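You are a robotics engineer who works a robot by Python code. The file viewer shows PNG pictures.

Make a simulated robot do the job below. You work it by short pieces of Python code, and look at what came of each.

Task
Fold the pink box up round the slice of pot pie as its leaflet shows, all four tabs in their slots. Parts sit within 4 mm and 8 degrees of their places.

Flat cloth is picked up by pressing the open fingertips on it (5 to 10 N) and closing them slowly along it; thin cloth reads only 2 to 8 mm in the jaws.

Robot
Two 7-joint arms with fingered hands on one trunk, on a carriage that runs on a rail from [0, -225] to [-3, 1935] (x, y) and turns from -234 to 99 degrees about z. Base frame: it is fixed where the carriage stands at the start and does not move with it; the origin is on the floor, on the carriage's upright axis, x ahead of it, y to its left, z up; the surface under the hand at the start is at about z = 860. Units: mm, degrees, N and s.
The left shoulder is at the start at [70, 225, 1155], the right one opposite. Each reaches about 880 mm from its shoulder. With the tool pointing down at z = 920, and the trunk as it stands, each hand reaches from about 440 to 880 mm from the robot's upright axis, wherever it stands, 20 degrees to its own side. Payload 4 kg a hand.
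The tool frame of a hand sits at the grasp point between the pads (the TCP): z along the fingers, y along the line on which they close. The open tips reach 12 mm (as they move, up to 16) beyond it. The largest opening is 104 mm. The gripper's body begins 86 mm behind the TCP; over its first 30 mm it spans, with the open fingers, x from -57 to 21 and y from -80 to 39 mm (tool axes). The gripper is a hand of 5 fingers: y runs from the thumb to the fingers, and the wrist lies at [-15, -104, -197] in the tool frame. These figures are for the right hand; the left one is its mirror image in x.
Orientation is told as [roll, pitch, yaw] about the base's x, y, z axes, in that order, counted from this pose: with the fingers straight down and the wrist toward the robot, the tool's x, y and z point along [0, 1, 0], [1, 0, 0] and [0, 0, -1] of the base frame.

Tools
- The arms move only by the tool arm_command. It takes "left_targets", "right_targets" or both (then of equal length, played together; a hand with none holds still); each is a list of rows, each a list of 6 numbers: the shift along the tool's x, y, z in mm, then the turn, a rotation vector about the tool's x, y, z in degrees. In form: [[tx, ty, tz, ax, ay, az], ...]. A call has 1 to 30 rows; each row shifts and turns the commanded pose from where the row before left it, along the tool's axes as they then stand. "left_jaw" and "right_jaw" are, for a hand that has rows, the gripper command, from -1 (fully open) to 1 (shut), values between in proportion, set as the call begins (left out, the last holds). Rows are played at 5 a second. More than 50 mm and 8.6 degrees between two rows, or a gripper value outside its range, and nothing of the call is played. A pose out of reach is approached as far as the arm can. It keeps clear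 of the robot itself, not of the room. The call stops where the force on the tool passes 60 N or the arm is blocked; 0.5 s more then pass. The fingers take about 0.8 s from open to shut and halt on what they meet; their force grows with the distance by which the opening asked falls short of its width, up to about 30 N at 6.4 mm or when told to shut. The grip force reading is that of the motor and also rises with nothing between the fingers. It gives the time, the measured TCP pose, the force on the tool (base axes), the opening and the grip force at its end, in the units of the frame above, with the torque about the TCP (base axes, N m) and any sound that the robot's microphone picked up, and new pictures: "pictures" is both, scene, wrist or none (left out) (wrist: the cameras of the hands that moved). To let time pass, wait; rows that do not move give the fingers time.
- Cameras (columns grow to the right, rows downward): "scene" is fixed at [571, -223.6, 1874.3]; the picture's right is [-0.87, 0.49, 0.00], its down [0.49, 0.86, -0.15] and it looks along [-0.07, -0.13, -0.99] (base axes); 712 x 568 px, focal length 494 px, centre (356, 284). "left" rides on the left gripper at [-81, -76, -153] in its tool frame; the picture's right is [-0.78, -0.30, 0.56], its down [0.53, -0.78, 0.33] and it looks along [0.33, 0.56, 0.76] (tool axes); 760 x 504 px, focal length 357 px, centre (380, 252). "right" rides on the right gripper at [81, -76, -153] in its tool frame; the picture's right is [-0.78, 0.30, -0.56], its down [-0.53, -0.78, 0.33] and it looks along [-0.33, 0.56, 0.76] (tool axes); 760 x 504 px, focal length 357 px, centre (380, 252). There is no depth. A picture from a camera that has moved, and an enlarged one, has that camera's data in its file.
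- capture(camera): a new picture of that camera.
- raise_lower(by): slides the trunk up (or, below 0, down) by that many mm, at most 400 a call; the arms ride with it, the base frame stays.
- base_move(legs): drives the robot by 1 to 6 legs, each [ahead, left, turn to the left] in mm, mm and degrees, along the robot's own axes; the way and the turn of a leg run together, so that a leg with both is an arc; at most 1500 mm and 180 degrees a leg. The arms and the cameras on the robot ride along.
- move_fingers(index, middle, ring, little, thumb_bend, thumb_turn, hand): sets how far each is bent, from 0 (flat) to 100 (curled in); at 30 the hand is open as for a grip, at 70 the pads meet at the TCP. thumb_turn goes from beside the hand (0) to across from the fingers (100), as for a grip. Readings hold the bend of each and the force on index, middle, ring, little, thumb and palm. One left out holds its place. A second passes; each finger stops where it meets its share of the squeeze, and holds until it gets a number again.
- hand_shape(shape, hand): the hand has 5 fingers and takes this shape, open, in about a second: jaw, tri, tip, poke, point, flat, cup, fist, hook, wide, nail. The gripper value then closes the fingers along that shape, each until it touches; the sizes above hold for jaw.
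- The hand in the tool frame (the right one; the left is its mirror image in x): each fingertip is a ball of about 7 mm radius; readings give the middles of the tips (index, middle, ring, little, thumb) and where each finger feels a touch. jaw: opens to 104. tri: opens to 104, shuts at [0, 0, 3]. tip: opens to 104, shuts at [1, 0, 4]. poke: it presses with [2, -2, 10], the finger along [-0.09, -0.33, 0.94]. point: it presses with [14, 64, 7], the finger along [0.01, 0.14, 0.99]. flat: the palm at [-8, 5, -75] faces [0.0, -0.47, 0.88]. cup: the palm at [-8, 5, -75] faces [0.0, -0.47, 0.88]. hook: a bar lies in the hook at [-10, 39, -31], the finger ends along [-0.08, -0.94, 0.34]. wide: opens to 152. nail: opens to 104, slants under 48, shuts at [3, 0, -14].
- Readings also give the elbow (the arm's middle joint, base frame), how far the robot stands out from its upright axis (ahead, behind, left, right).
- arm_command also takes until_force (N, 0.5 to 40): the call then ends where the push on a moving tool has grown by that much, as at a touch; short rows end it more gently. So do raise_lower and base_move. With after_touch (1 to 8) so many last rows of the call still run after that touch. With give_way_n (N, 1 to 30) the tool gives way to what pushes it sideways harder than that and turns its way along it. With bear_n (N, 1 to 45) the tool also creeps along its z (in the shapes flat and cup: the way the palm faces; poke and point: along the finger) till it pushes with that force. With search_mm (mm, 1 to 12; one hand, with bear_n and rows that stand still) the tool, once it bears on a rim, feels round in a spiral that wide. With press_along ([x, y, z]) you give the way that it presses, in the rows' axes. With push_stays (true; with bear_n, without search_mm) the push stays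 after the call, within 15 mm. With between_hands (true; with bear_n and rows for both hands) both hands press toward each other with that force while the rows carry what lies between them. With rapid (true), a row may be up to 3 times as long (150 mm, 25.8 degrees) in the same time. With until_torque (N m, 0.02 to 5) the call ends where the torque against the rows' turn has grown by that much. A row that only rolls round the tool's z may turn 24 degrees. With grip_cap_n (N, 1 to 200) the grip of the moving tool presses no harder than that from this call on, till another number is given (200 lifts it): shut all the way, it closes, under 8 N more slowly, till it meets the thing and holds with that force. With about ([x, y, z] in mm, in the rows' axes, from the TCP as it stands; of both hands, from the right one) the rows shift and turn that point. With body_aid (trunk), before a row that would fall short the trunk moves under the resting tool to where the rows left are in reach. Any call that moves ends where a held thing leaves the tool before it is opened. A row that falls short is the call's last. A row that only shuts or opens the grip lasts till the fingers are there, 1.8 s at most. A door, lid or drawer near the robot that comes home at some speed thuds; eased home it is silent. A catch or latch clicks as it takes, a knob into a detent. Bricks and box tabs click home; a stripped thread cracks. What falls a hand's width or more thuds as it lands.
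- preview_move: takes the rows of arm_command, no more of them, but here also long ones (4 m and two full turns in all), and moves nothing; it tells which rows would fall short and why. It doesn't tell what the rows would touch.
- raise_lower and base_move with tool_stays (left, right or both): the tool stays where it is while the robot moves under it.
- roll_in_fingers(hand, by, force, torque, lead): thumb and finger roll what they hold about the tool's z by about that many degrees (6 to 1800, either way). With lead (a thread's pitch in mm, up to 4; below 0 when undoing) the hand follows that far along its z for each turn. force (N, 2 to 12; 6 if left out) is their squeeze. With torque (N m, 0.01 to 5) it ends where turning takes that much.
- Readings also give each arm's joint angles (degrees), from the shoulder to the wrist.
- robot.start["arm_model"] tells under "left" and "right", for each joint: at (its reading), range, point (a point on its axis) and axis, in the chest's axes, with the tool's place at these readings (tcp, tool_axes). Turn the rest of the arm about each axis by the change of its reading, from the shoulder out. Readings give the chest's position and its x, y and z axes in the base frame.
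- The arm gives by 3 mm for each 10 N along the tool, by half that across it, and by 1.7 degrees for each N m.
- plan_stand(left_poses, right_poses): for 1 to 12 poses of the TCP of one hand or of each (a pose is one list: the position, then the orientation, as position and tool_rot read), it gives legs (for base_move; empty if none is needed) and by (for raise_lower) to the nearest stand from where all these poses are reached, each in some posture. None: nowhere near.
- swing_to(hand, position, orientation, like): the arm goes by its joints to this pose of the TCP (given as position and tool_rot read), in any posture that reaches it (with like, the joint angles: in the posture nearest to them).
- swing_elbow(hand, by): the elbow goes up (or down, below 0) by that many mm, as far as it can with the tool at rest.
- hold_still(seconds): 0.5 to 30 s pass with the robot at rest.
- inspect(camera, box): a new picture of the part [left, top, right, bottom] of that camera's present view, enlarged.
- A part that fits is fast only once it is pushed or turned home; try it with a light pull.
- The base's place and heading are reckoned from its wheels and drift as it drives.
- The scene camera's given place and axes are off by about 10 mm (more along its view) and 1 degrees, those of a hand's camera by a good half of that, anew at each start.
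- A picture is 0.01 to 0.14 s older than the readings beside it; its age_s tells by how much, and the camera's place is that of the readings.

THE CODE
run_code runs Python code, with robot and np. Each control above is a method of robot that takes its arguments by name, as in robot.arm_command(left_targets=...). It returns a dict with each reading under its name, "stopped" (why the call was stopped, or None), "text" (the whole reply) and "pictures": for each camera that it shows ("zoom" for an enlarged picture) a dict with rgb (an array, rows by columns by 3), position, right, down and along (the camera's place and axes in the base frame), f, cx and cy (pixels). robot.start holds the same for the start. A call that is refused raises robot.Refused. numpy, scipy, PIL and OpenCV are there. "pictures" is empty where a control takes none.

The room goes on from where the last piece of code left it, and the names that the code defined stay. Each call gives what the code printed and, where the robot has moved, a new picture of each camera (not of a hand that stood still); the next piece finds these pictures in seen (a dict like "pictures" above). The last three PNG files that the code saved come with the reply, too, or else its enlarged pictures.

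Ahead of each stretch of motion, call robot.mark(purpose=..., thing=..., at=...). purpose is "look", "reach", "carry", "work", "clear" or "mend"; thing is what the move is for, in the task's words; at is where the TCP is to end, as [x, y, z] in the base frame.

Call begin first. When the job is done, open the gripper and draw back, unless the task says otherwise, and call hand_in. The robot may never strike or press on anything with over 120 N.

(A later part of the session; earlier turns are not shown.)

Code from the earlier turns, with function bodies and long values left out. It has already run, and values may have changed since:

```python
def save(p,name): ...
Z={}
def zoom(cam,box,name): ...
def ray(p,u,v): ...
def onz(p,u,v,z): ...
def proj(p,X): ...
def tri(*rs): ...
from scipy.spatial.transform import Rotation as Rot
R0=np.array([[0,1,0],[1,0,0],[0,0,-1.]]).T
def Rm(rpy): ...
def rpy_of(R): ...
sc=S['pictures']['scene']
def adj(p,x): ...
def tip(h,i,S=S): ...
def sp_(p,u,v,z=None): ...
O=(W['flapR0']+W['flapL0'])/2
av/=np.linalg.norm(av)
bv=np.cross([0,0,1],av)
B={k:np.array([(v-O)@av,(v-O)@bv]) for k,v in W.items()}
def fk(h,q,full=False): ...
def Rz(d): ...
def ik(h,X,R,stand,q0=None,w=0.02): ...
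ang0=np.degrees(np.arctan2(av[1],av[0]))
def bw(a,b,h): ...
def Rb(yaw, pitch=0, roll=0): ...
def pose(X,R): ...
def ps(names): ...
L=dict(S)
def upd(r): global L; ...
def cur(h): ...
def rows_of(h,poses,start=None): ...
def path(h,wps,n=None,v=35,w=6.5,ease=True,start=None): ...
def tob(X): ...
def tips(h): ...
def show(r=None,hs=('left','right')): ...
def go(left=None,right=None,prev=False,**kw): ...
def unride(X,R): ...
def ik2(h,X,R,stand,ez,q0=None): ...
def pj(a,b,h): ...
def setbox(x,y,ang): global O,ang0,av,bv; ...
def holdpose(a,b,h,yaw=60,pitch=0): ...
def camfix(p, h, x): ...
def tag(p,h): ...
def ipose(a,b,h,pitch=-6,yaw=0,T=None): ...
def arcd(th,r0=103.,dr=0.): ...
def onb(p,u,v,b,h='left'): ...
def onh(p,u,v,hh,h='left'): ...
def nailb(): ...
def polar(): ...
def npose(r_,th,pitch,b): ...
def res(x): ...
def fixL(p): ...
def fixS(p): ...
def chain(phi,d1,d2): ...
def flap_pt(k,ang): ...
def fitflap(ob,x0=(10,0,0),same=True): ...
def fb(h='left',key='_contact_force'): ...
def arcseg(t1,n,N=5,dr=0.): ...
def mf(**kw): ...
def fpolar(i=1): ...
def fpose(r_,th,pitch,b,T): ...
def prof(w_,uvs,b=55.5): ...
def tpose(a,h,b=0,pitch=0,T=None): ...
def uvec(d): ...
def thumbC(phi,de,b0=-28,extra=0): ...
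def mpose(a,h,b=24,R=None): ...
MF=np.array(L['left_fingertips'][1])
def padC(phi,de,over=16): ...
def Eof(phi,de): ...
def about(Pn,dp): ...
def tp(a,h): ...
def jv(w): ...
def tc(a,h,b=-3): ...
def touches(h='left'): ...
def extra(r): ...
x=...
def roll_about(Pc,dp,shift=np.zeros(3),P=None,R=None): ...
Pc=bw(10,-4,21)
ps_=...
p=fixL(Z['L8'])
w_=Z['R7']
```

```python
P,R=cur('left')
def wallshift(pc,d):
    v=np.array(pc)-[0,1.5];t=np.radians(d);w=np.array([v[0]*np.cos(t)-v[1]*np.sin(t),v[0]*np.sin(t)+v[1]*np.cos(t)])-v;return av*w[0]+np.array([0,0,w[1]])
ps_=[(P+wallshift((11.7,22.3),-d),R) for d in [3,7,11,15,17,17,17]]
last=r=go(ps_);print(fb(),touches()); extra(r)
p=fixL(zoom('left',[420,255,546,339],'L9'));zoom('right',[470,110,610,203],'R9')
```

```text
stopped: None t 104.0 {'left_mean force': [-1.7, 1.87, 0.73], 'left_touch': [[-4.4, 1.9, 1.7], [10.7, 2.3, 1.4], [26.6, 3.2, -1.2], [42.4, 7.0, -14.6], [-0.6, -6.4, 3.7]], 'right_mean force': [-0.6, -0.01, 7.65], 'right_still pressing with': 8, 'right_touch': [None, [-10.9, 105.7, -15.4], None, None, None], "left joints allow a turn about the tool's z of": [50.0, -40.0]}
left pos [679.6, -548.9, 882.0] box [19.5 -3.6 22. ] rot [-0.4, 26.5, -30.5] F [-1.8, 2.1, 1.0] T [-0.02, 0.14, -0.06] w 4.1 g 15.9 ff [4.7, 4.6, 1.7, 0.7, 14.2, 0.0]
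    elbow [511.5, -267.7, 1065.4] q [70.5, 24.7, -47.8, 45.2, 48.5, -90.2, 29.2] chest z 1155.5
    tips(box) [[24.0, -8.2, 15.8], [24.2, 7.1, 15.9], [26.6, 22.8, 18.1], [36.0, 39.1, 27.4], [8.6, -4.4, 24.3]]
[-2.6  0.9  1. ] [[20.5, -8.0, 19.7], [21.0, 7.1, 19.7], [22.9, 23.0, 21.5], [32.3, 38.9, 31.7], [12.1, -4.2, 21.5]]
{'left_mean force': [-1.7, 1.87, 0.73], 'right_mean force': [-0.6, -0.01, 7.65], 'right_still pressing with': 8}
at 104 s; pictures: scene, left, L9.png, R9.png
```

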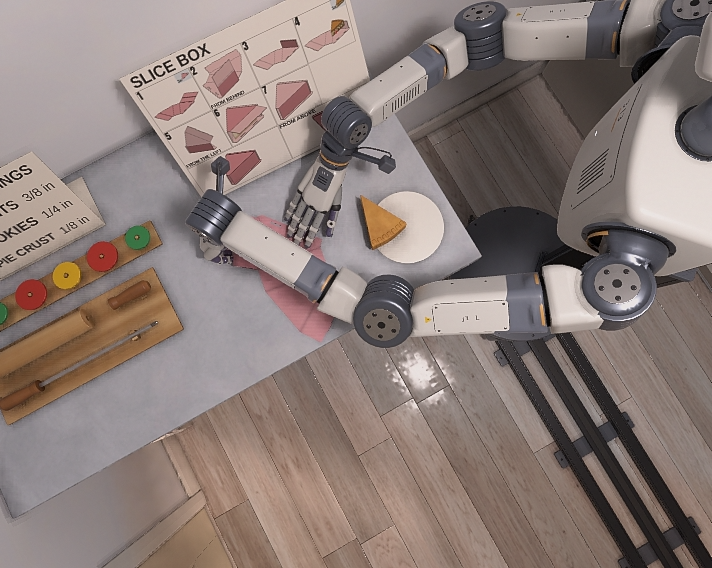

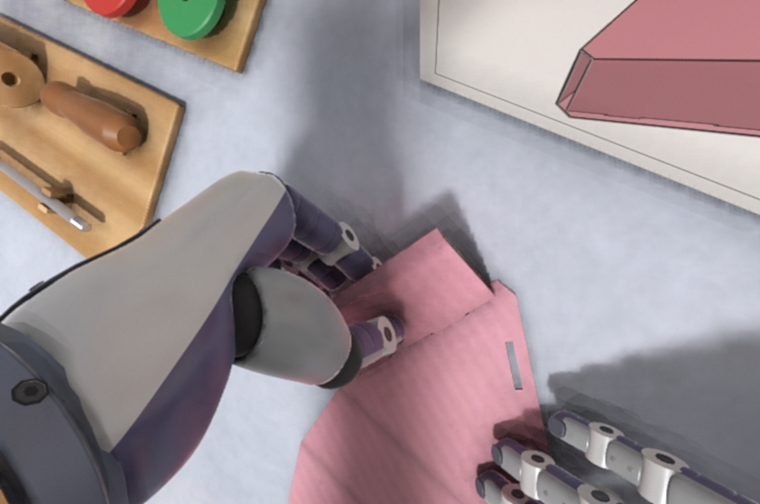

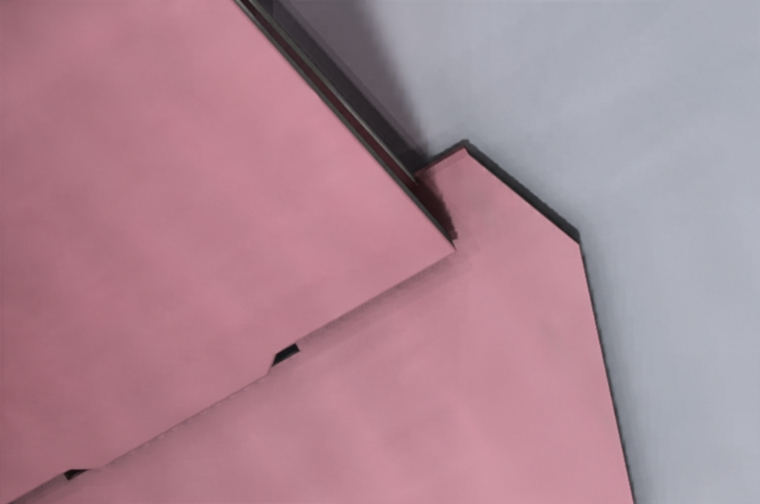

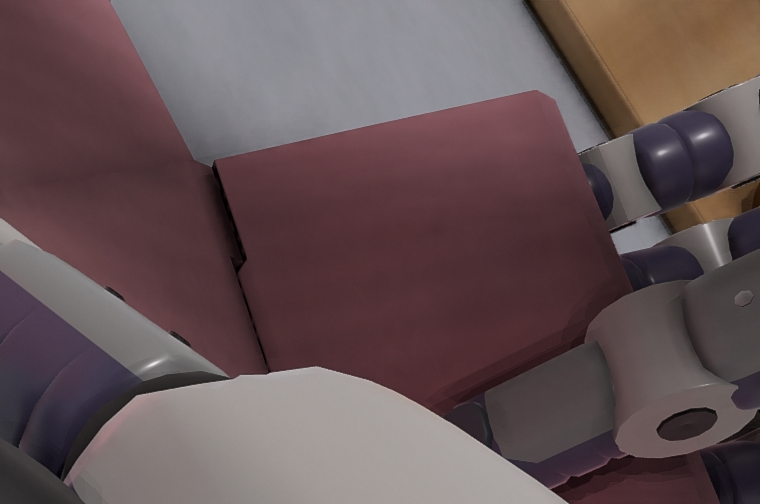

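```python
def upright(dlist,dp_total):
    P,R=cur('left');pc=(tob(tips('left')[4])+tob(tips('left')[1]))/2;Pc=bw(*pc);print('pinch',pc)
    return [roll_about(Pc,dp_total*d/dlist[-1],wallshift(pc[[0,2]],d),P,R) for d in dlist]
robot.mark(purpose='work',thing='back wall of the pink box',at=[float(v) for v in bw(-4,-4,28)])
last=r=go(upright([2,6,11,16,21,24,24],11));print(fb(),touches()); extra(r); show(None,['right'])
p=fixL(zoom('left',[400,240,546,339],'L9'));zoom('right',[470,90,640,203],'R9')
```

```text
pinch [16.4  1.4 20.1]
stopped: None t 105.6 {'left_touch': [[-5.5, 4.4, 1.8], [11.0, 3.2, 2.4], [27.9, 3.8, 0.0], [41.6, 7.1, -13.5], [-1.6, -4.5, 3.1]], 'right_still pressing with': 8, 'right_touch': [None, [-9.8, 106.3, -14.9], None, None, None], "left joints allow a turn about the tool's z of": [70.0, -70.0]}
left pos [672.4, -545.3, 886.4] box [11.5 -4.1 26.4] rot [0.0, 15.0, -30.4] F [3.1, -0.6, -0.1] T [-0.06, 0.1, -0.17] w 5.3 g 15.9 ff [6.6, 6.8, 3.9, 0.9, 14.9, 0.0]
    elbow [521.0, -214.6, 1037.6] q [63.5, 32.2, -47.5, 66.7, 43.7, -87.4, 39.3] chest z 1155.5
    tips(box) [[18.5, -9.1, 21.4], [18.1, 6.5, 20.7], [19.6, 23.1, 23.1], [26.6, 38.6, 35.2], [2.6, -4.9, 26.7]]
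[ 3.   1.  -0.1] [[15.3, -9.6, 23.5], [14.0, 6.9, 23.3], [15.2, 23.8, 25.4], [21.9, 37.5, 37.6], [6.3, -5.7, 24.6]]
{'right_still pressing with': 8}
right pos [491.8, -535.3, 843.7] box [-149.5  -86.6  -16.3] rot [-0.1, -1.8, 28.8] F [-1.1, -0.2, 9.9] T [0.34, -0.84, 0.02] w 0.0 g 0.0 ff [0.0, 8.3, 0.0, 0.0, 0.0, 0.0]
    elbow [83.5, -643.8, 1008.1] q [63.0, 1.1, -68.3, 67.8, 70.2, -60.6, -21.5] chest z 1155.5
    tips(box) [[-111.4, 1.5, 12.2], [-86.9, -1.8, 5.9], [-72.2, -18.9, 9.9], [-65.1, -52.7, 19.2], [-155.5, -19.6, 32.2]]
at 106 s; pictures: scene, left, L9.png, R9.png
```

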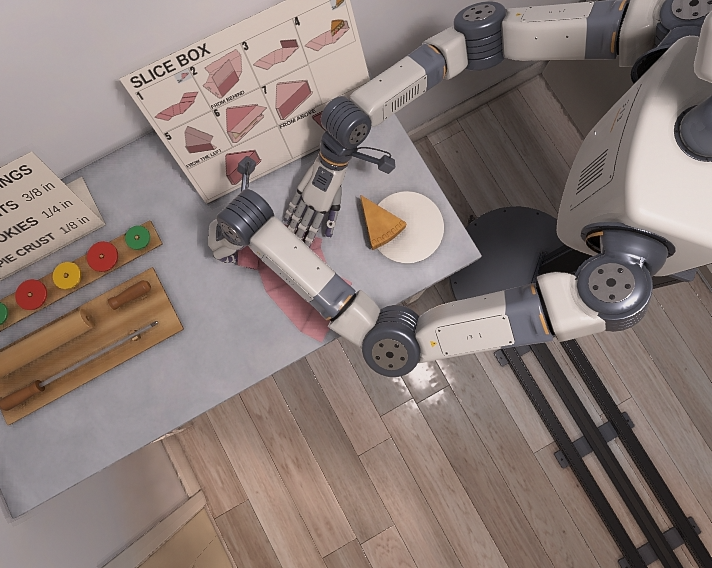

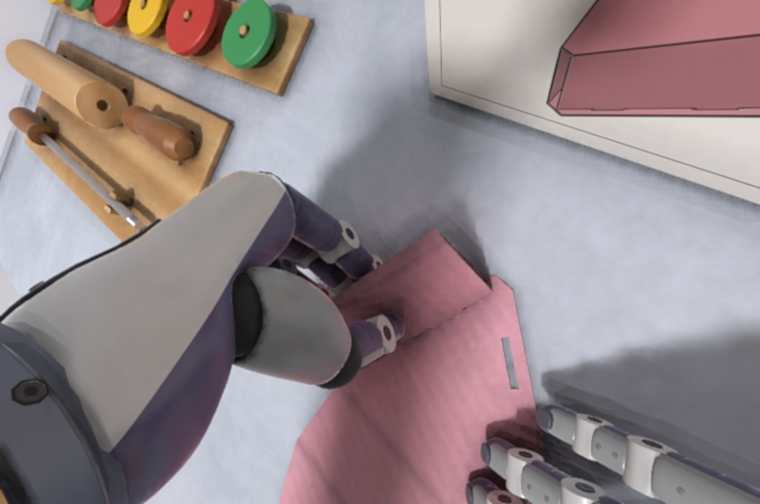

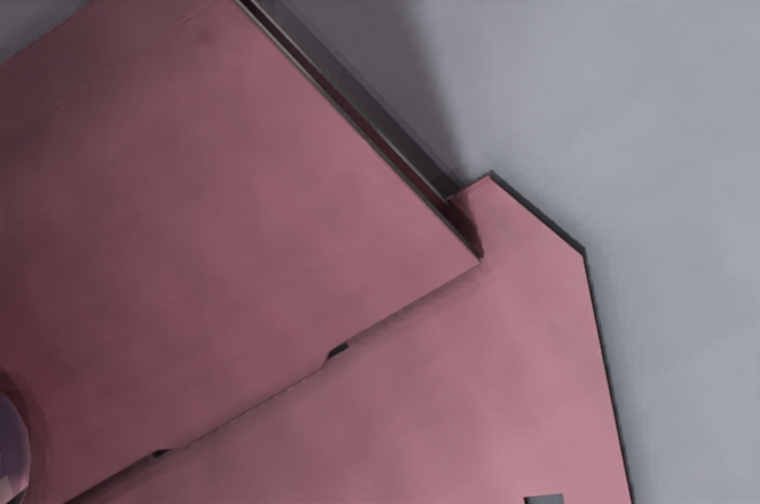

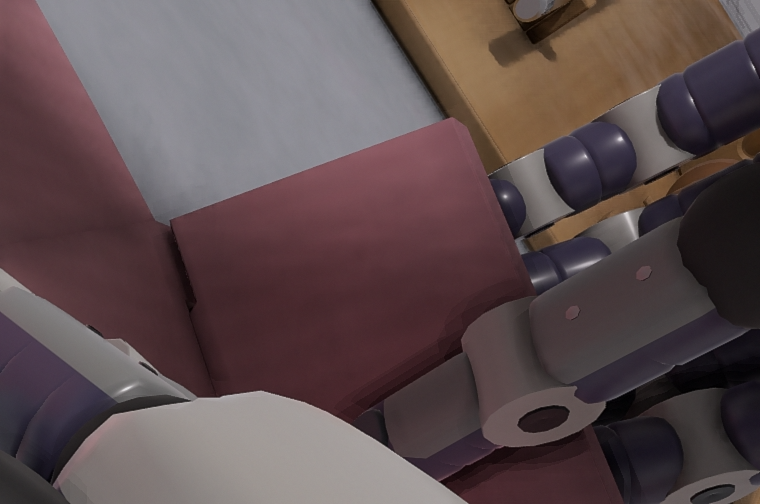

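```python
last=r=go(upright([2,6,11,16,21,26,30,32,32],11));print(fb(),touches()); extra(r); show(None,['right'])
p=fixL(zoom('left',[400,200,580,339],'L9'));zoom('right',[470,70,670,203],'R9')
```

```text
pinch [10.3  0.8 23.7]
stopped: None t 107.6 {'left_touch': [[-5.7, 3.7, 3.9], [11.8, 4.1, 3.9], [28.7, 3.8, 0.2], None, [0.2, -3.8, 2.3]], 'right_still pressing with': 8, 'right_touch': [None, [-9.6, 105.5, -14.7], None, None, None], "left joints allow a turn about the tool's z of": [100.0, -90.0]}
left pos [661.4, -537.7, 889.7] box [-1.8 -3.1 29.7] rot [-0.3, 3.9, -30.3] F [6.6, -1.8, 0.0] T [-0.05, 0.02, -0.15] w 5.3 g 16.3 ff [7.5, 8.2, 3.9, 0.0, 13.6, 0.0]
    elbow [527.4, -173.1, 1018.2] q [57.9, 38.4, -48.7, 82.8, 37.2, -82.8, 48.9] chest z 1156.0
    tips(box) [[6.7, -8.3, 25.2], [6.1, 8.5, 24.8], [6.6, 24.1, 27.9], [10.3, 39.0, 40.6], [-10.9, -3.3, 28.3]]
[6.6 1.8 0. ] [[1.6, -8.8, 25.6], [2.0, 8.7, 25.5], [1.9, 25.6, 29.1], None, [-5.8, -2.9, 27.7]]
{'right_still pressing with': 8}
right pos [491.1, -534.5, 844.4] box [-150.5  -86.3  -15.6] rot [-0.3, -1.8, 29.0] F [-3.5, 0.2, 7.9] T [0.36, -0.82, 0.19] w 0.0 g 0.1 ff [0.1, 8.0, 0.0, 0.0, 0.0, 0.0]
    elbow [85.0, -639.5, 1008.3] q [63.0, 1.2, -68.2, 67.8, 70.3, -60.7, -21.8] chest z 1156.0
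    tips(box) [[-112.8, 2.0, 12.8], [-88.2, -1.2, 6.7], [-73.5, -18.2, 10.8], [-66.3, -52.0, 20.1], [-156.9, -19.2, 32.7]]
at 108 s; pictures: scene, left, L9.png, R9.png
```

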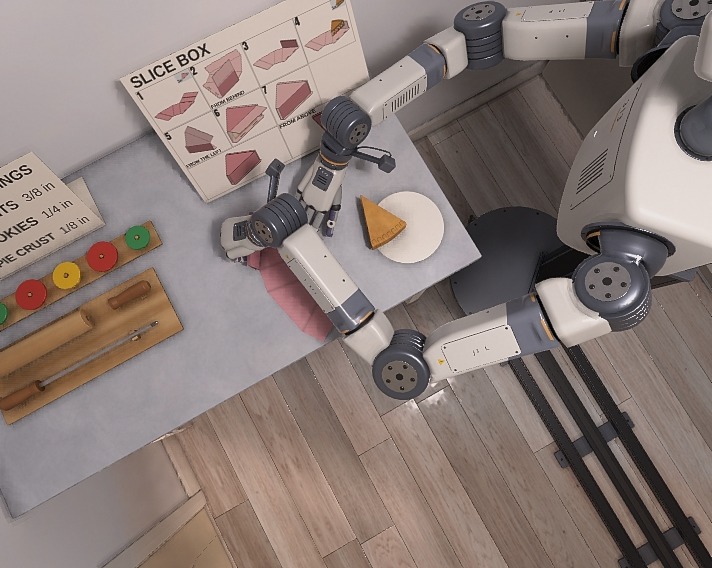

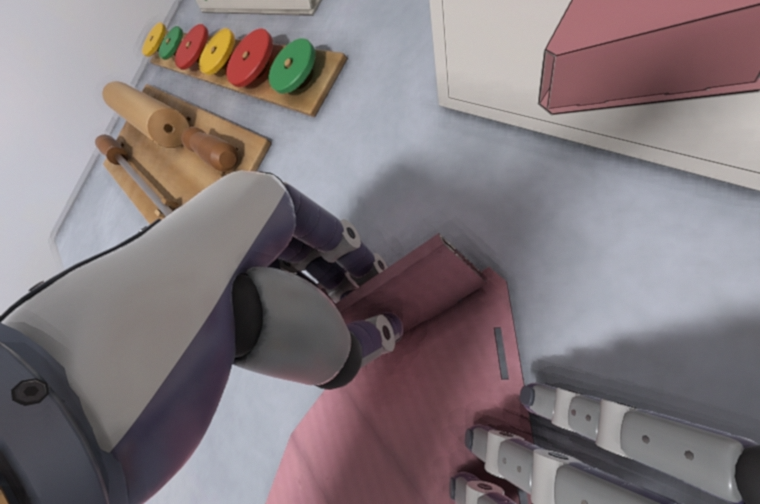

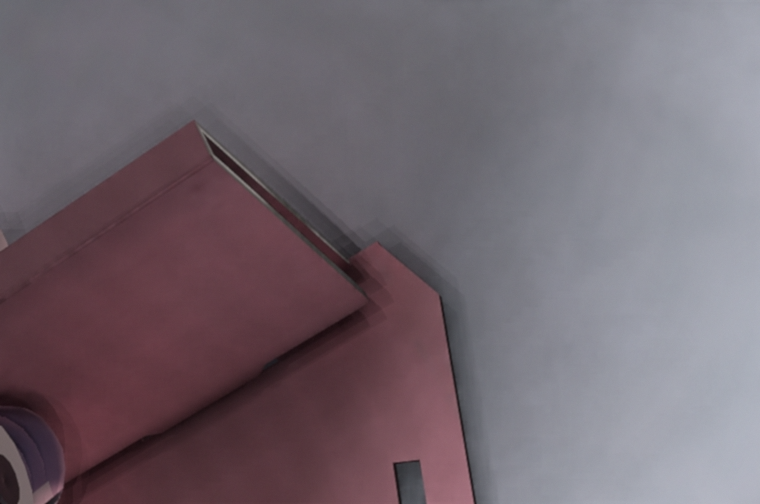

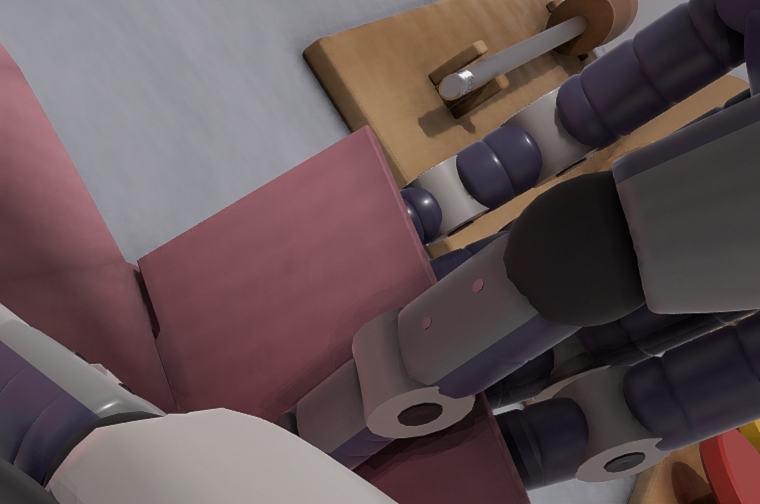

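```python
p=fixL(Z['L9']);w_=Z['R9']
for uv in [(378,241),(440,295),(395,462),(419,461)]: print(tob(onz(p,*uv,862)))
for uv in [(367,300),(150,438),(262,373)]: print('tab',tob(onz(p,*uv,862)),tob(onz(p,*uv,864)))
prof(w_,[(368,126),(360,127),(138,261)]);print(onb(w_,125,262,56.2,'right'))
x=fitflap([('endR',p,367,300),('c1R',p,195,120),('c2R',p,210,156),('hingeR',p,378,241),('baseC',p,440,295),('s3a',p,419,461),('s3b',p,395,462),('endL',w_,138,261),('c2L',w_,360,127),('sideB',w_,125,262)],x0=(80,90,90),same=False)
print(chain(x[3],x[4],x[5]))
zoom('left',[410,265,510,331],'L10');zoom('right',[480,125,560,178],'R10')
```

```text
[ -0.1 -59.9   2. ]
[-11.8 -63.4   2. ]
[-29.2 -46.3   2. ]
[-30.6 -49.3   2. ]
tab [ -7.  -54.2   2. ] [ -7.7 -54.5   4. ]
tab [ -8.7 -14.5   2. ] [ -9.3 -15.3   4. ]
tab [ -8.6 -35.2   2. ] [ -9.3 -35.7   4. ]
[[-1.2, 53.9], [-2.5, 52.9], [-9.4, 5.0]]
len [ 1.7 48.4] ang [214.8 261.8]
[-11.   56.2   2.9]
shift [-0.3  0.7  0.9] angles [82.5 79.4 97.9] rms 0.27
[array([0. , 1.5]), array([ 6.4, 50.2]), array([-0.1, 52.3]), array([-8.6,  5.5])]
at 108 s; pictures: L10.png, R10.png
```

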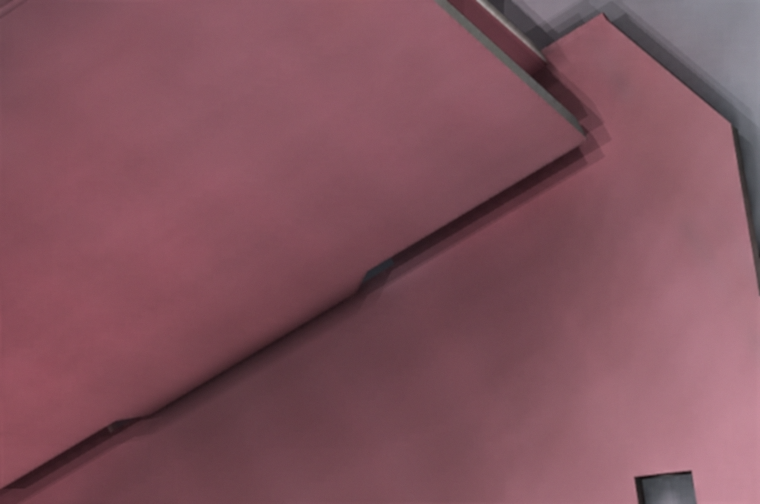

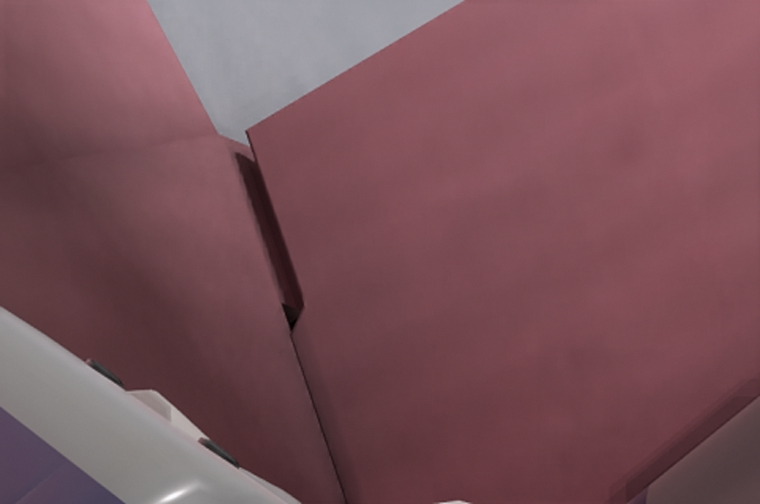

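```python
P,R=cur('left')
last=r=go([(P,R)]*3,grip_cap_n=30);print(fb(),touches()); extra(r)
zoom('left',[410,265,510,331],'L10');zoom('right',[480,125,560,178],'R10')
```

```text
stopped: None t 108.7 {'left_mean force': [5.83, -1.28, 0.32], 'left_touch': [[-4.5, 2.9, 2.9], [6.8, 2.9, 2.5], [26.7, 2.6, -0.2], None, [0.6, -3.9, 1.8]], 'right_mean force': [-3.41, 0.72, 8.4], 'right_still pressing with': 8, 'right_touch': [None, [-11.2, 105.3, -15.3], None, None, None], "left joints allow a turn about the tool's z of": [100.0, -90.0], 'heard': 'click, click'}
left pos [661.1, -537.7, 889.2] box [-2.1 -3.2 29.2] rot [-0.3, 3.9, -30.3] F [6.0, -1.5, -0.6] T [-0.06, 0.0, -0.14] w 3.8 g 29.7 ff [13.5, 12.6, 4.3, 0.1, 24.4, 0.0]
    elbow [524.9, -173.6, 1019.7] q [57.9, 38.4, -48.8, 82.8, 37.2, -82.9, 48.9] chest z 1155.9
    tips(box) [[5.4, -7.7, 26.2], [4.2, 4.9, 24.9], [5.9, 23.3, 28.7], [7.7, 38.7, 41.1], [-10.3, -3.0, 27.6]]
[ 5.9  1.7 -0.6] [[0.6, -7.8, 26.1], [0.6, 3.5, 26.5], [0.5, 23.5, 29.1], None, [-6.1, -2.7, 27.7]]
{'left_mean force': [5.83, -1.28, 0.32], 'right_mean force': [-3.41, 0.72, 8.4], 'right_still pressing with': 8, 'heard': 'click, click'}
at 109 s; pictures: scene, L10.png, R10.png
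```

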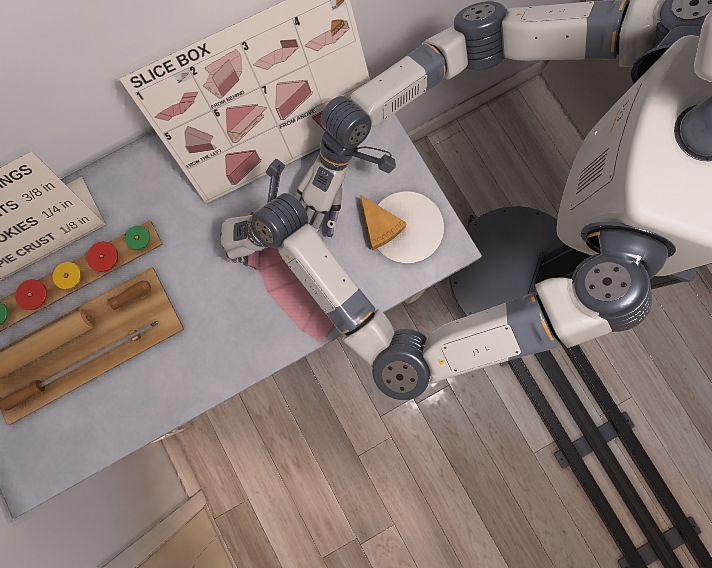

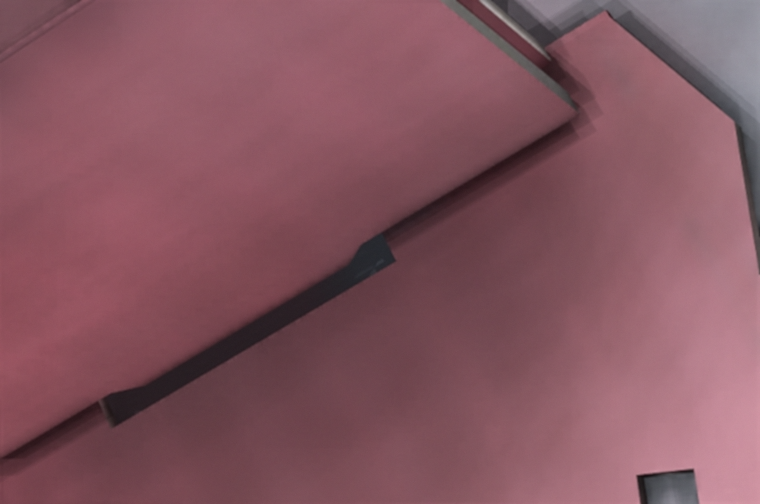

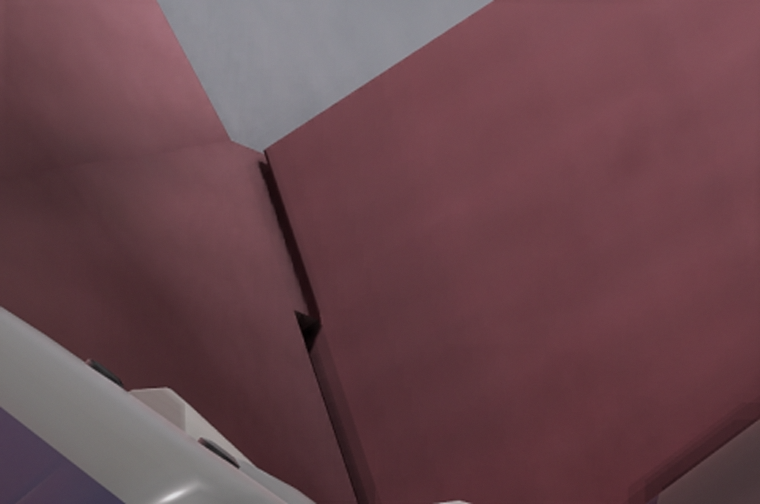

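```python
P,R=cur('left')
robot.mark(purpose='clear',thing='back wall of the pink box',at=[float(v) for v in P+np.array([0,0,14])])
last=r=go([(P+av*0.7,R),(P+av*1+np.array([0,0,5]),R),(P+av*1+np.array([0,0,14]),R)],left_jaw=jv(44),grip_cap_n=200);print(fb(),touches()); extra(r)
p=fixL(zoom('left',[400,200,580,339],'L9'));zoom('right',[470,70,670,203],'R9')
```

```text
stopped: None t 112.0 {'right_still pressing with': 8, 'right_touch': [None, [-11.1, 106.7, -15.9], None, None, None], "left joints allow a turn about the tool's z of": [100.0, -100.0]}
left pos [661.1, -537.7, 903.2] box [-2.1 -3.2 43.2] rot [0.2, 4.1, -30.3] F [0.8, -0.4, -0.4] T [-0.01, -0.02, 0.02] w 43.9 g 0.1 ff [0.1, 0.0, 0.0, 0.0, 0.0, 0.0]
    elbow [526.0, -178.5, 1026.5] q [59.2, 38.2, -48.5, 82.9, 37.7, -84.8, 48.3] chest z 1155.9
    tips(box) [[26.2, -9.0, 37.2], [26.8, 8.3, 37.5], [28.1, 24.2, 41.1], [29.6, 38.9, 53.6], [-32.6, -2.5, 42.7]]
[ 0.9  0.1 -0.4] []
{'right_still pressing with': 8}
at 112 s; pictures: scene, left, L9.png, R9.png
```

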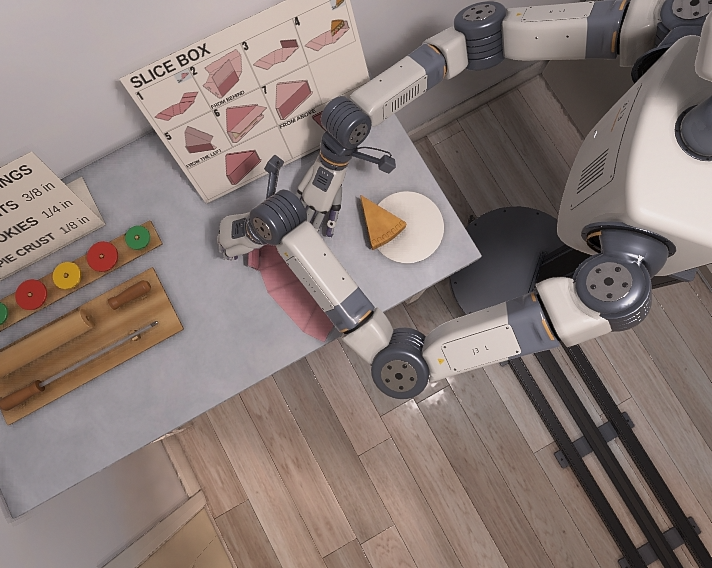

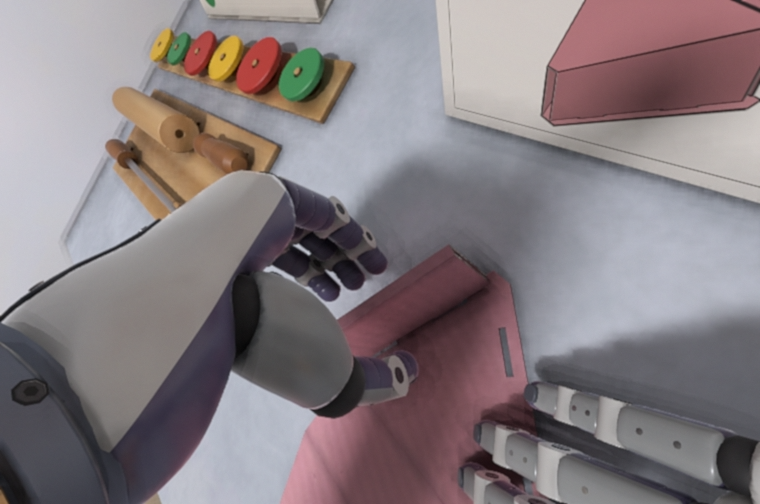

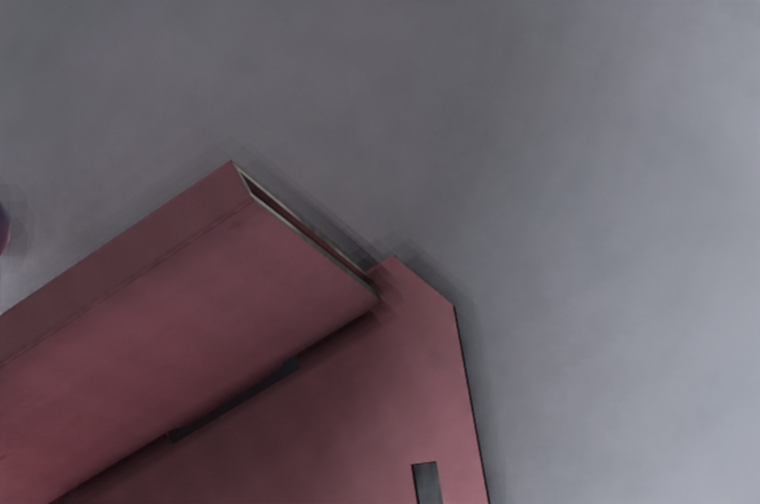

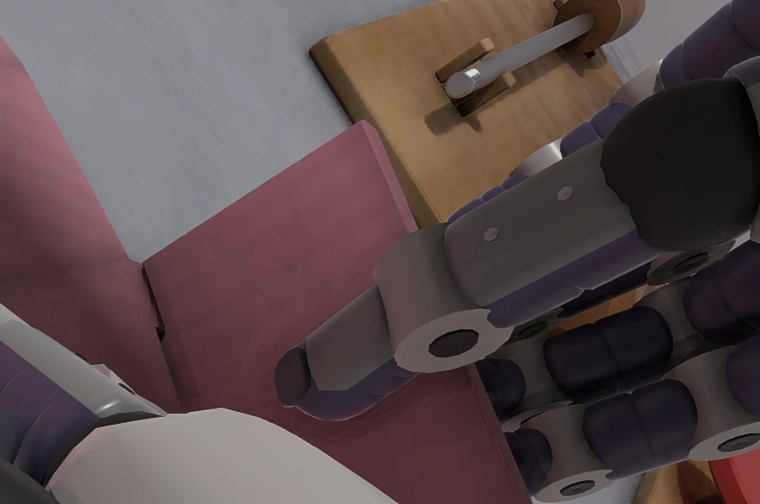

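```python
p=fixL(Z['L9']);w_=Z['R9']
prof(w_,[(375,125),(362,120),(144,262)]);print(onb(w_,129,260,56.2,'right'))
x=fitflap([('endR',p,381,301),('c1R',p,232,160),('c2R',p,251,197),('flapR0',p,368,272),('hingeR',p,393,254),('baseC',p,454,305),('s3a',p,436,462),('s3b',p,412,464),('endL',w_,144,262),('c2L',w_,362,120),('c1L',w_,375,125),('sideB',w_,129,260)],x0=(80,90,90),same=False)
print(chain(x[3],x[4],x[5]))
x=fitflap([('endR',p,381,301),('c1R',p,232,160),('c2R',p,251,197),('flapR0',p,368,272),('hingeR',p,393,254),('baseC',p,454,305),('s3a',p,436,462),('s3b',p,412,464)],x0=(80,90,90),same=False)
print(chain(x[3],x[4],x[5]))
zoom('right',[0,60,400,400],'Rpie2')
```

```text
[[0.8, 53.0], [-3.4, 52.5], [-6.8, 3.3]]
len [ 4.2 49.3] ang [186.7 266. ]
[-9.8 56.2  1.7]
shift [-1.1 -0.2  0.6] angles [ 85.7  79.5 100.1] rms 0.48
[array([0. , 1.5]), array([ 3.6, 50.5]), array([-3. , 52.2]), array([-6.9,  4.8])]
shift [-2.  -0.2  1.5] angles [ 85.6  79.4 100.2] rms 0.24
[array([0. , 1.5]), array([ 3.8, 50.5]), array([-2.9, 52.2]), array([-6.9,  4.8])]
at 112 s; pictures: Rpie2.png
```

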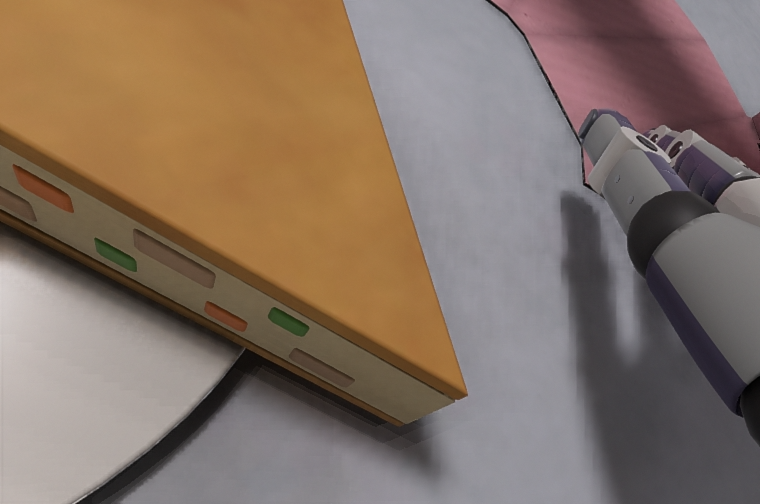

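```python
o_=bw(-1.4,-0.2,0);setbox(o_[0],o_[1],ang0+0.6)
P,R=cur('left')
robot.mark(purpose='work',thing='back wall of the pink box',at=[float(v) for v in P-av*24])
last=r=go([(P-av*d+np.array([0,0,h]),R) for d,h in [(5,2),(10,4),(15,4),(18,4),(20.5,4),(23,4),(25,4)]],until_force=3);print(fb(),touches()); extra(r)
p=fixL(zoom('left',[380,180,580,330],'L9'));zoom('right',[470,70,670,203],'R9')
```

```text
stopped: stopped in row 7 (left hand): the force on the tool changed by as much as was asked; the commanded pose now lies on the row's line, as far along as the tool got t 113.9 {'left_touch': [[-5.3, 23.2, 3.8], [10.7, 22.8, 4.0], None, None, None], 'right_still pressing with': 8, 'right_touch': [None, [-10.6, 106.6, -15.4], None, None, None], "left joints allow a turn about the tool's z of": [120.0, -110.0], 'stopped in row 7 (left hand)': "the force on the tool changed by as much as was asked; the commanded pose now lies on the row's line, as far along as the tool got"}
left pos [643.2, -528.7, 905.0] box [-20.7  -4.1  45. ] rot [0.0, 4.2, -30.3] F [2.4, -1.5, -0.1] T [0.01, -0.02, -0.02] w 43.6 g 0.1 ff [1.2, 0.7, 0.2, 0.0, 0.0, 0.0]
    elbow [527.5, -165.1, 1021.4] q [57.6, 39.8, -47.9, 88.2, 37.7, -87.0, 50.6] chest z 1155.9
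    tips(box) [[7.5, -10.2, 39.0], [8.2, 7.1, 39.2], [8.3, 23.2, 42.8], [11.4, 37.8, 55.2], [-51.3, -3.1, 44.5]]
[ 2.8 -0.1 -0.1] [[2.1, -9.6, 39.5], [1.8, 6.4, 39.3], None, None, None]
{'right_still pressing with': 8, 'stopped in row 7 (left hand)': "the force on the tool changed by as much as was asked; the commanded pose now lies on the row's line, as far along as the tool got"}
at 114 s; pictures: scene, left, L9.png, R9.png
```

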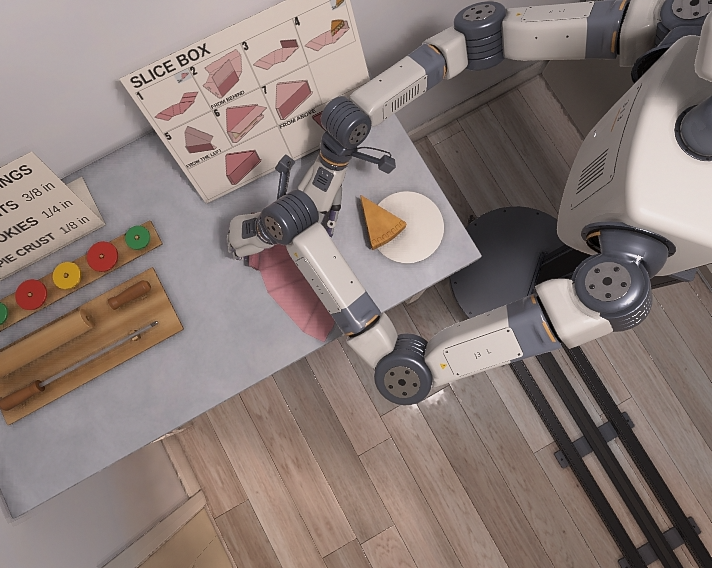

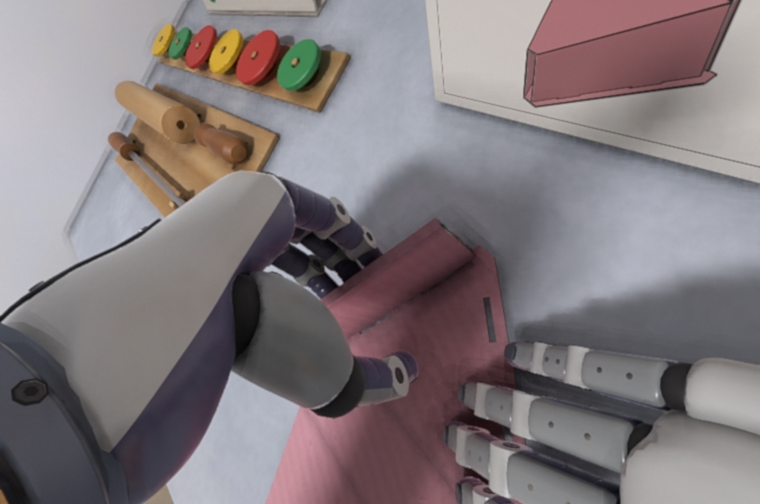

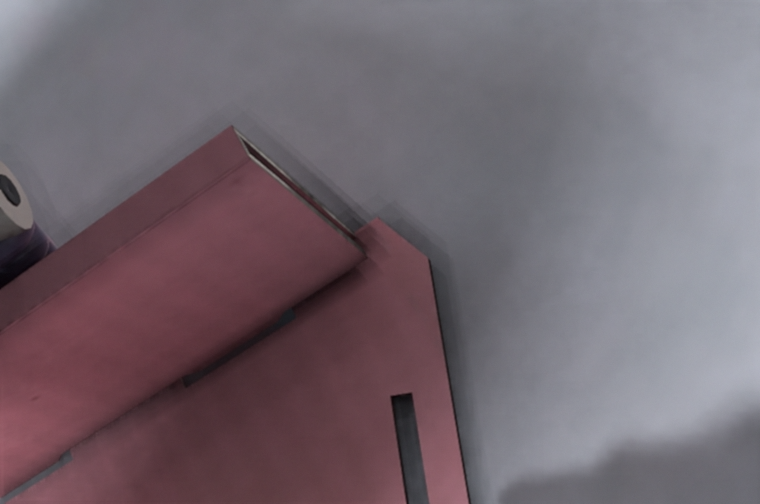

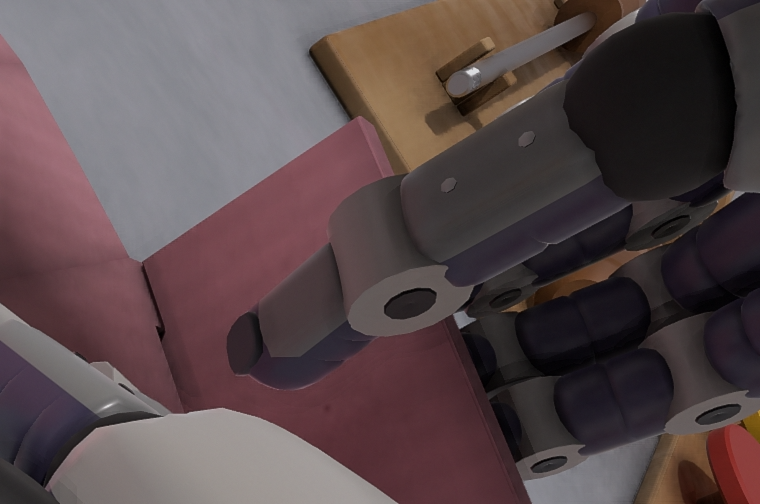

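```python
sp=fixS(Z['s_pie']);r2=Z['Rpie2'];rp2=Z['Rpie']
for n_,rs in {'tip':[ray(sp,123,91),ray(r2,467,396),ray(rp2,600,449)],'tip2':[ray(sp,123,91),ray(r2,467,396)],'cL':[ray(sp,190,396),ray(rp2,440,33)],'cR':[ray(sp,393,257),ray(rp2,118,246)],'tipbot':[ray(r2,402,426),ray(rp2,560,470)]}.items():
    X,e=tri(*rs);print(n_,X,np.round(e,1))
for zt_ in [902,906]:
    T_=onz(sp,123,91,zt_);A_=onz(sp,190,396,zt_);C_=onz(sp,393,257,zt_);M_=onz(sp,304,341,zt_);print(T_,A_,C_,M_,np.linalg.norm(A_-T_),np.linalg.norm(C_-T_),np.linalg.norm(M_-T_),np.linalg.norm(A_-C_),np.degrees(np.arctan2(*((A_+C_)/2-T_)[[1,0]])))
# height of tip bottom: nearest point of the ray to the vertical through the tip
o_,d=ray(r2,402,426);X,_=tri(ray(sp,123,91),ray(r2,467,396));t=((X-o_)[:2]@d[:2])/(d[:2]@d[:2]);print(o_+t*d)
print('plate',[onz(sp,*uv,872) for uv in [(405,70),(405,496),(617,283),(222,150)]])
```

```text
tip [ 423.8 -509.6  904.1] [1.1 2.2 1.1]
tip2 [ 424.  -510.1  904.1] [1.6 1.6]
cL [ 456.3 -401.7  903.6] [0.6 0.6]
cR [ 370.9 -410.2  903.8] [0.6 0.6]
tipbot [ 422.5 -510.1  874. ] [1.3 1.3]
[ 423.3 -509.1  902. ] [ 456.5 -402.6  902. ] [ 370.9 -410.9  902. ] [ 412.6 -400.2  902. ] 111.60489200397205 111.27006706315761 109.46918622447532 86.01784288440851 95.3489756126245
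[ 423.9 -507.9  906. ] [ 457.  -401.8  906. ] [ 371.8 -410.2  906. ] [ 413.3 -399.4  906. ] 111.15429854058009 110.82082542159887 109.02721545715595 85.6705545438812 95.34897561262453
[ 423.7 -511.6  871.3]
plate [array([ 326.1, -474.7,  872. ]), array([ 404.3, -339.4,  872. ]), array([ 299.8, -369.3,  872. ]), array([ 398.3, -481.2,  872. ])]
at 114 s; pictures: none, as the robot has not moved
```

```python
q=fixS(zoom('scene',[270,270,390,366],'S7'))
print([onz(fixS(sc),*uv,860) for uv in [(481,256),(10,517)]], bw(*B['cwEB'],0),bw(*B['cwEF'],0),bw(*B['cwB'],0),O,ang0)
Tp=np.array([423.6,-508.6]);pyaw=95.3
pd=np.r_[uvec(pyaw),0]
def Rroll(yawW,roll): return Rz(yawW)@Rot.from_euler('x',roll,degrees=True).as_matrix()@R0
Xpick=np.r_[Tp,893.]+68*pd;Rpick=Rroll(pyaw-90,8)
st=(L['chest position'][1],-49.,1156)
for ez in [950,1050,1150]:
    print(ik2('left',Xpick,Rpick,st,ez,q0=[40,20,-30,120,0,-90,40]))
    print('  place',ik2('left',bw(-55,0,23)+[0,35,0],Rroll(ang0-90,8),st,ez,q0=[60,40,-30,70,60,-90,-50]))
```

```text
[array([ 260.1, -278.9,  860. ]), array([1351.3, -284.1,  860. ])] [ 638.4 -282.7  860. ] [ 522.7 -361.8  860. ] [ 666.3 -324.   860. ] [ 663.2 -535.4  862. ] -29.699999999999996
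(array([  14.8,  -23. ,  -15.2,  120.7,  -64.8, -115. ,   28.4]), np.float64(1.770686582053565), array([ 176.1, -285.6,  860.3]), array([ 314.6, -462.5, 1089.1]))
  place (array([ 38.6,  35.5, -12.7,  84.8,  69.4, -91.2, -58. ]), np.float64(0.00018989598067818827), array([ 486.4, -137.4,  950. ]), array([ 656.2, -376.2, 1080.3]))
(array([  14.8,  -23. ,  -15.1,  120.7,  -64.8, -115. ,   28.4]), np.float64(1.845564350642905), array([ 176.3, -285.8,  860.4]), array([ 314.9, -462.7, 1089.2]))
  place (array([ 56.1,  55. , -52.3,  84.8,  94.5, -67.2, -54.5]), np.float64(0.00044000248786489957), array([ 536.7,  -80.2, 1049.9]), array([ 656.2, -376.2, 1080.3]))
(array([  14.9,  -23. ,  -15.1,  120.6,  -64.8, -115. ,   28.4]), np.float64(1.9685756313098544), array([ 176.5, -286.1,  860.5]), array([ 315.1, -462.9, 1089.3]))
  place (array([  89.4,   59.2, -102.1,   84.8,  118.6,  -48.4,  -61.1]), np.float64(0.0011171590063816324), array([ 553.7,  -80.4, 1149.8]), array([ 656.2, -376.2, 1080.3]))
at 114 s; pictures: S7.png
```

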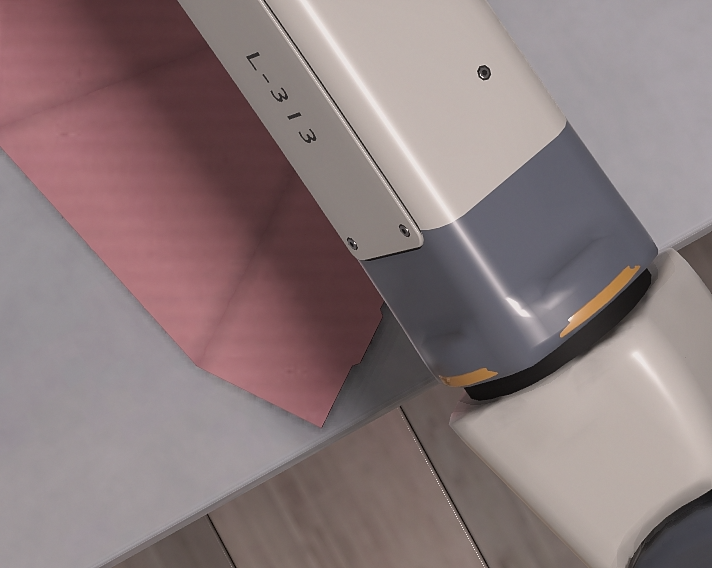

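```python
SH=np.array([0,30,0.])
Rl=Rz(-88)@Rot.from_euler('y',-12,degrees=True).as_matrix()@R0
tests=[('left','pick',Xpick,Rpick,[40,20,-30,120,0,-90,40]),('left','pick+60',Xpick+[0,0,60],Rpick,[40,20,-30,120,0,-90,40]),('left','place',bw(-55,0,23)+SH,Rroll(ang0-90,8),[60,40,-30,70,60,-90,-50]),
('left','under',np.array([638,-240,845.])-Rl@MF,Rl,[20,50,-30,100,60,-70,0]),('left','over',np.array([630,-400,985.])-Rl@MF,Rl,[20,50,-30,100,60,-70,0]),
('right','hold',holdpose(-70,-32,8,66)[0]+SH,Rb(66),[60,10,-60,70,70,-60,-20])]
for hd,zc in [(-49,1290),(-36,1230),(-36,1290),(-25,1250)]:
    print(hd,zc)
    for h,n_,X,R,q0 in tests:
        q,e,el,wr=ik2(h,X,R,(-214,hd,zc),zc-150,q0);print('  ',n_,np.round(q),round(e,1),el,wr)
```

```text
-49 1290
   pick [   9.    1.  -28.  110.  -36. -115.   63.] 0.4 [ 260.  -176.8  957.3] [ 314.8 -463.4 1090.3]
   pick+60 [   6.  -23.  -13.  116.  -61. -104.   38.] 0.3 [ 146.4 -248.3  982.6] [ 314.7 -463.4 1150.5]
   place [ 48.  49. -58.  73.  95. -55. -66.] 0.0 [ 520.6  -96.8 1139.9] [ 656.2 -381.2 1080.3]
   under [-33.  60.  10.  78. 128. -47. -94.] 0.0 [ 390.1  131.8 1139.9] [633.9   3.7 975.6]
   over [-16.  63.   9. 102.  96. -48. -46.] 0.0 [ 431.4   97.4 1140. ] [ 625.9 -156.3 1115.6]
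   hold [ 63.  -6. -85.  41.  95. -48. -51.] 0.0 [ 115.1 -605.3 1139.9] [ 422.4 -624.2 1050.4]
-36 1230
   pick [  10.  -23.  -26.  105.  -56. -106.   42.] 0.5 [ 165.6 -230.3  928.8] [ 314.8 -463.6 1090.6]
   pick+60 [  17.  -23.  -28.  109.  -56. -115.   37.] 3.7 [ 192.5 -250.5  939.4] [ 314.7 -461.4 1147.7]
   place [ 58.  29. -57.  65.  88. -67. -66.] 0.0 [ 492.8 -105.2 1079.9] [ 656.2 -381.2 1080.3]
   under [ -3.  65. -13.  84. 116. -50. -78.] 0.0 [ 378.3  166.8 1079.9] [633.9   3.7 975.6]
   over [ 28.  60. -27.  99.  92. -56. -37.] 0.0 [ 439.4  102.1 1080. ] [ 625.9 -156.3 1115.6]
   hold [ 62.  19. -75.  71.  80. -53. -29.] 0.0 [ 108.3 -681.5 1080. ] [ 422.4 -624.2 1050.4]
-36 1290
   pick [  20.   -1.  -44.  100.  -28. -115.   69.] 0.9 [ 279.8 -166.1  975.3] [ 315.  -463.5 1090. ]
   pick+60 [  10.  -23.  -26.  105.  -56. -106.   42.] 0.5 [ 165.6 -230.3  988.8] [ 314.8 -463.6 1150.6]
   place [ 59.  29. -68.  58.  96. -58. -72.] 0.0 [ 492.  -112.3 1139.9] [ 656.2 -381.2 1080.3]
   under [  9.  65. -36.  74. 130. -44. -92.] 0.0 [ 399.5  148.3 1139.8] [633.9   3.7 975.6]
   over [ 28.  60. -37.  94.  95. -47. -44.] 0.0 [ 438.8  102.9 1140. ] [ 625.9 -156.3 1115.6]
   hold [ 63.  16. -86.  63.  89. -42. -35.] 0.0 [ 118.5 -673.5 1139.9] [ 422.4 -624.2 1050.4]
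-25 1250
   pick [  24.  -12.  -48.   94.  -31. -115.   62.] 0.9 [ 255.8 -179.2  955. ] [ 315.  -463.9 1090.3]
   pick+60 [  21.  -23.  -39.   98.  -47. -115.   46.] 0.6 [ 209.2 -222.5  967.3] [ 314.9 -463.6 1150.4]
   place [ 62.   8. -54.  44.  82. -70. -77.] 0.0 [ 447.9 -138.2 1099.9] [ 656.2 -381.2 1080.3]
   under [ 35.  59. -56.  74. 122. -47. -82.] 0.0 [ 385.9  164.6 1099.8] [633.9   3.7 975.6]
   over [ 49.  48. -51.  89.  93. -54. -41.] 0.0 [ 431.4   98.1 1099.9] [ 625.9 -156.3 1115.6]
   hold [ 58.  35. -74.  81.  78. -48. -23.] 0.0 [ 118.5 -713.9 1100. ] [ 422.4 -624.2 1050.4]
at 114 s; pictures: none, as the robot has not moved
```

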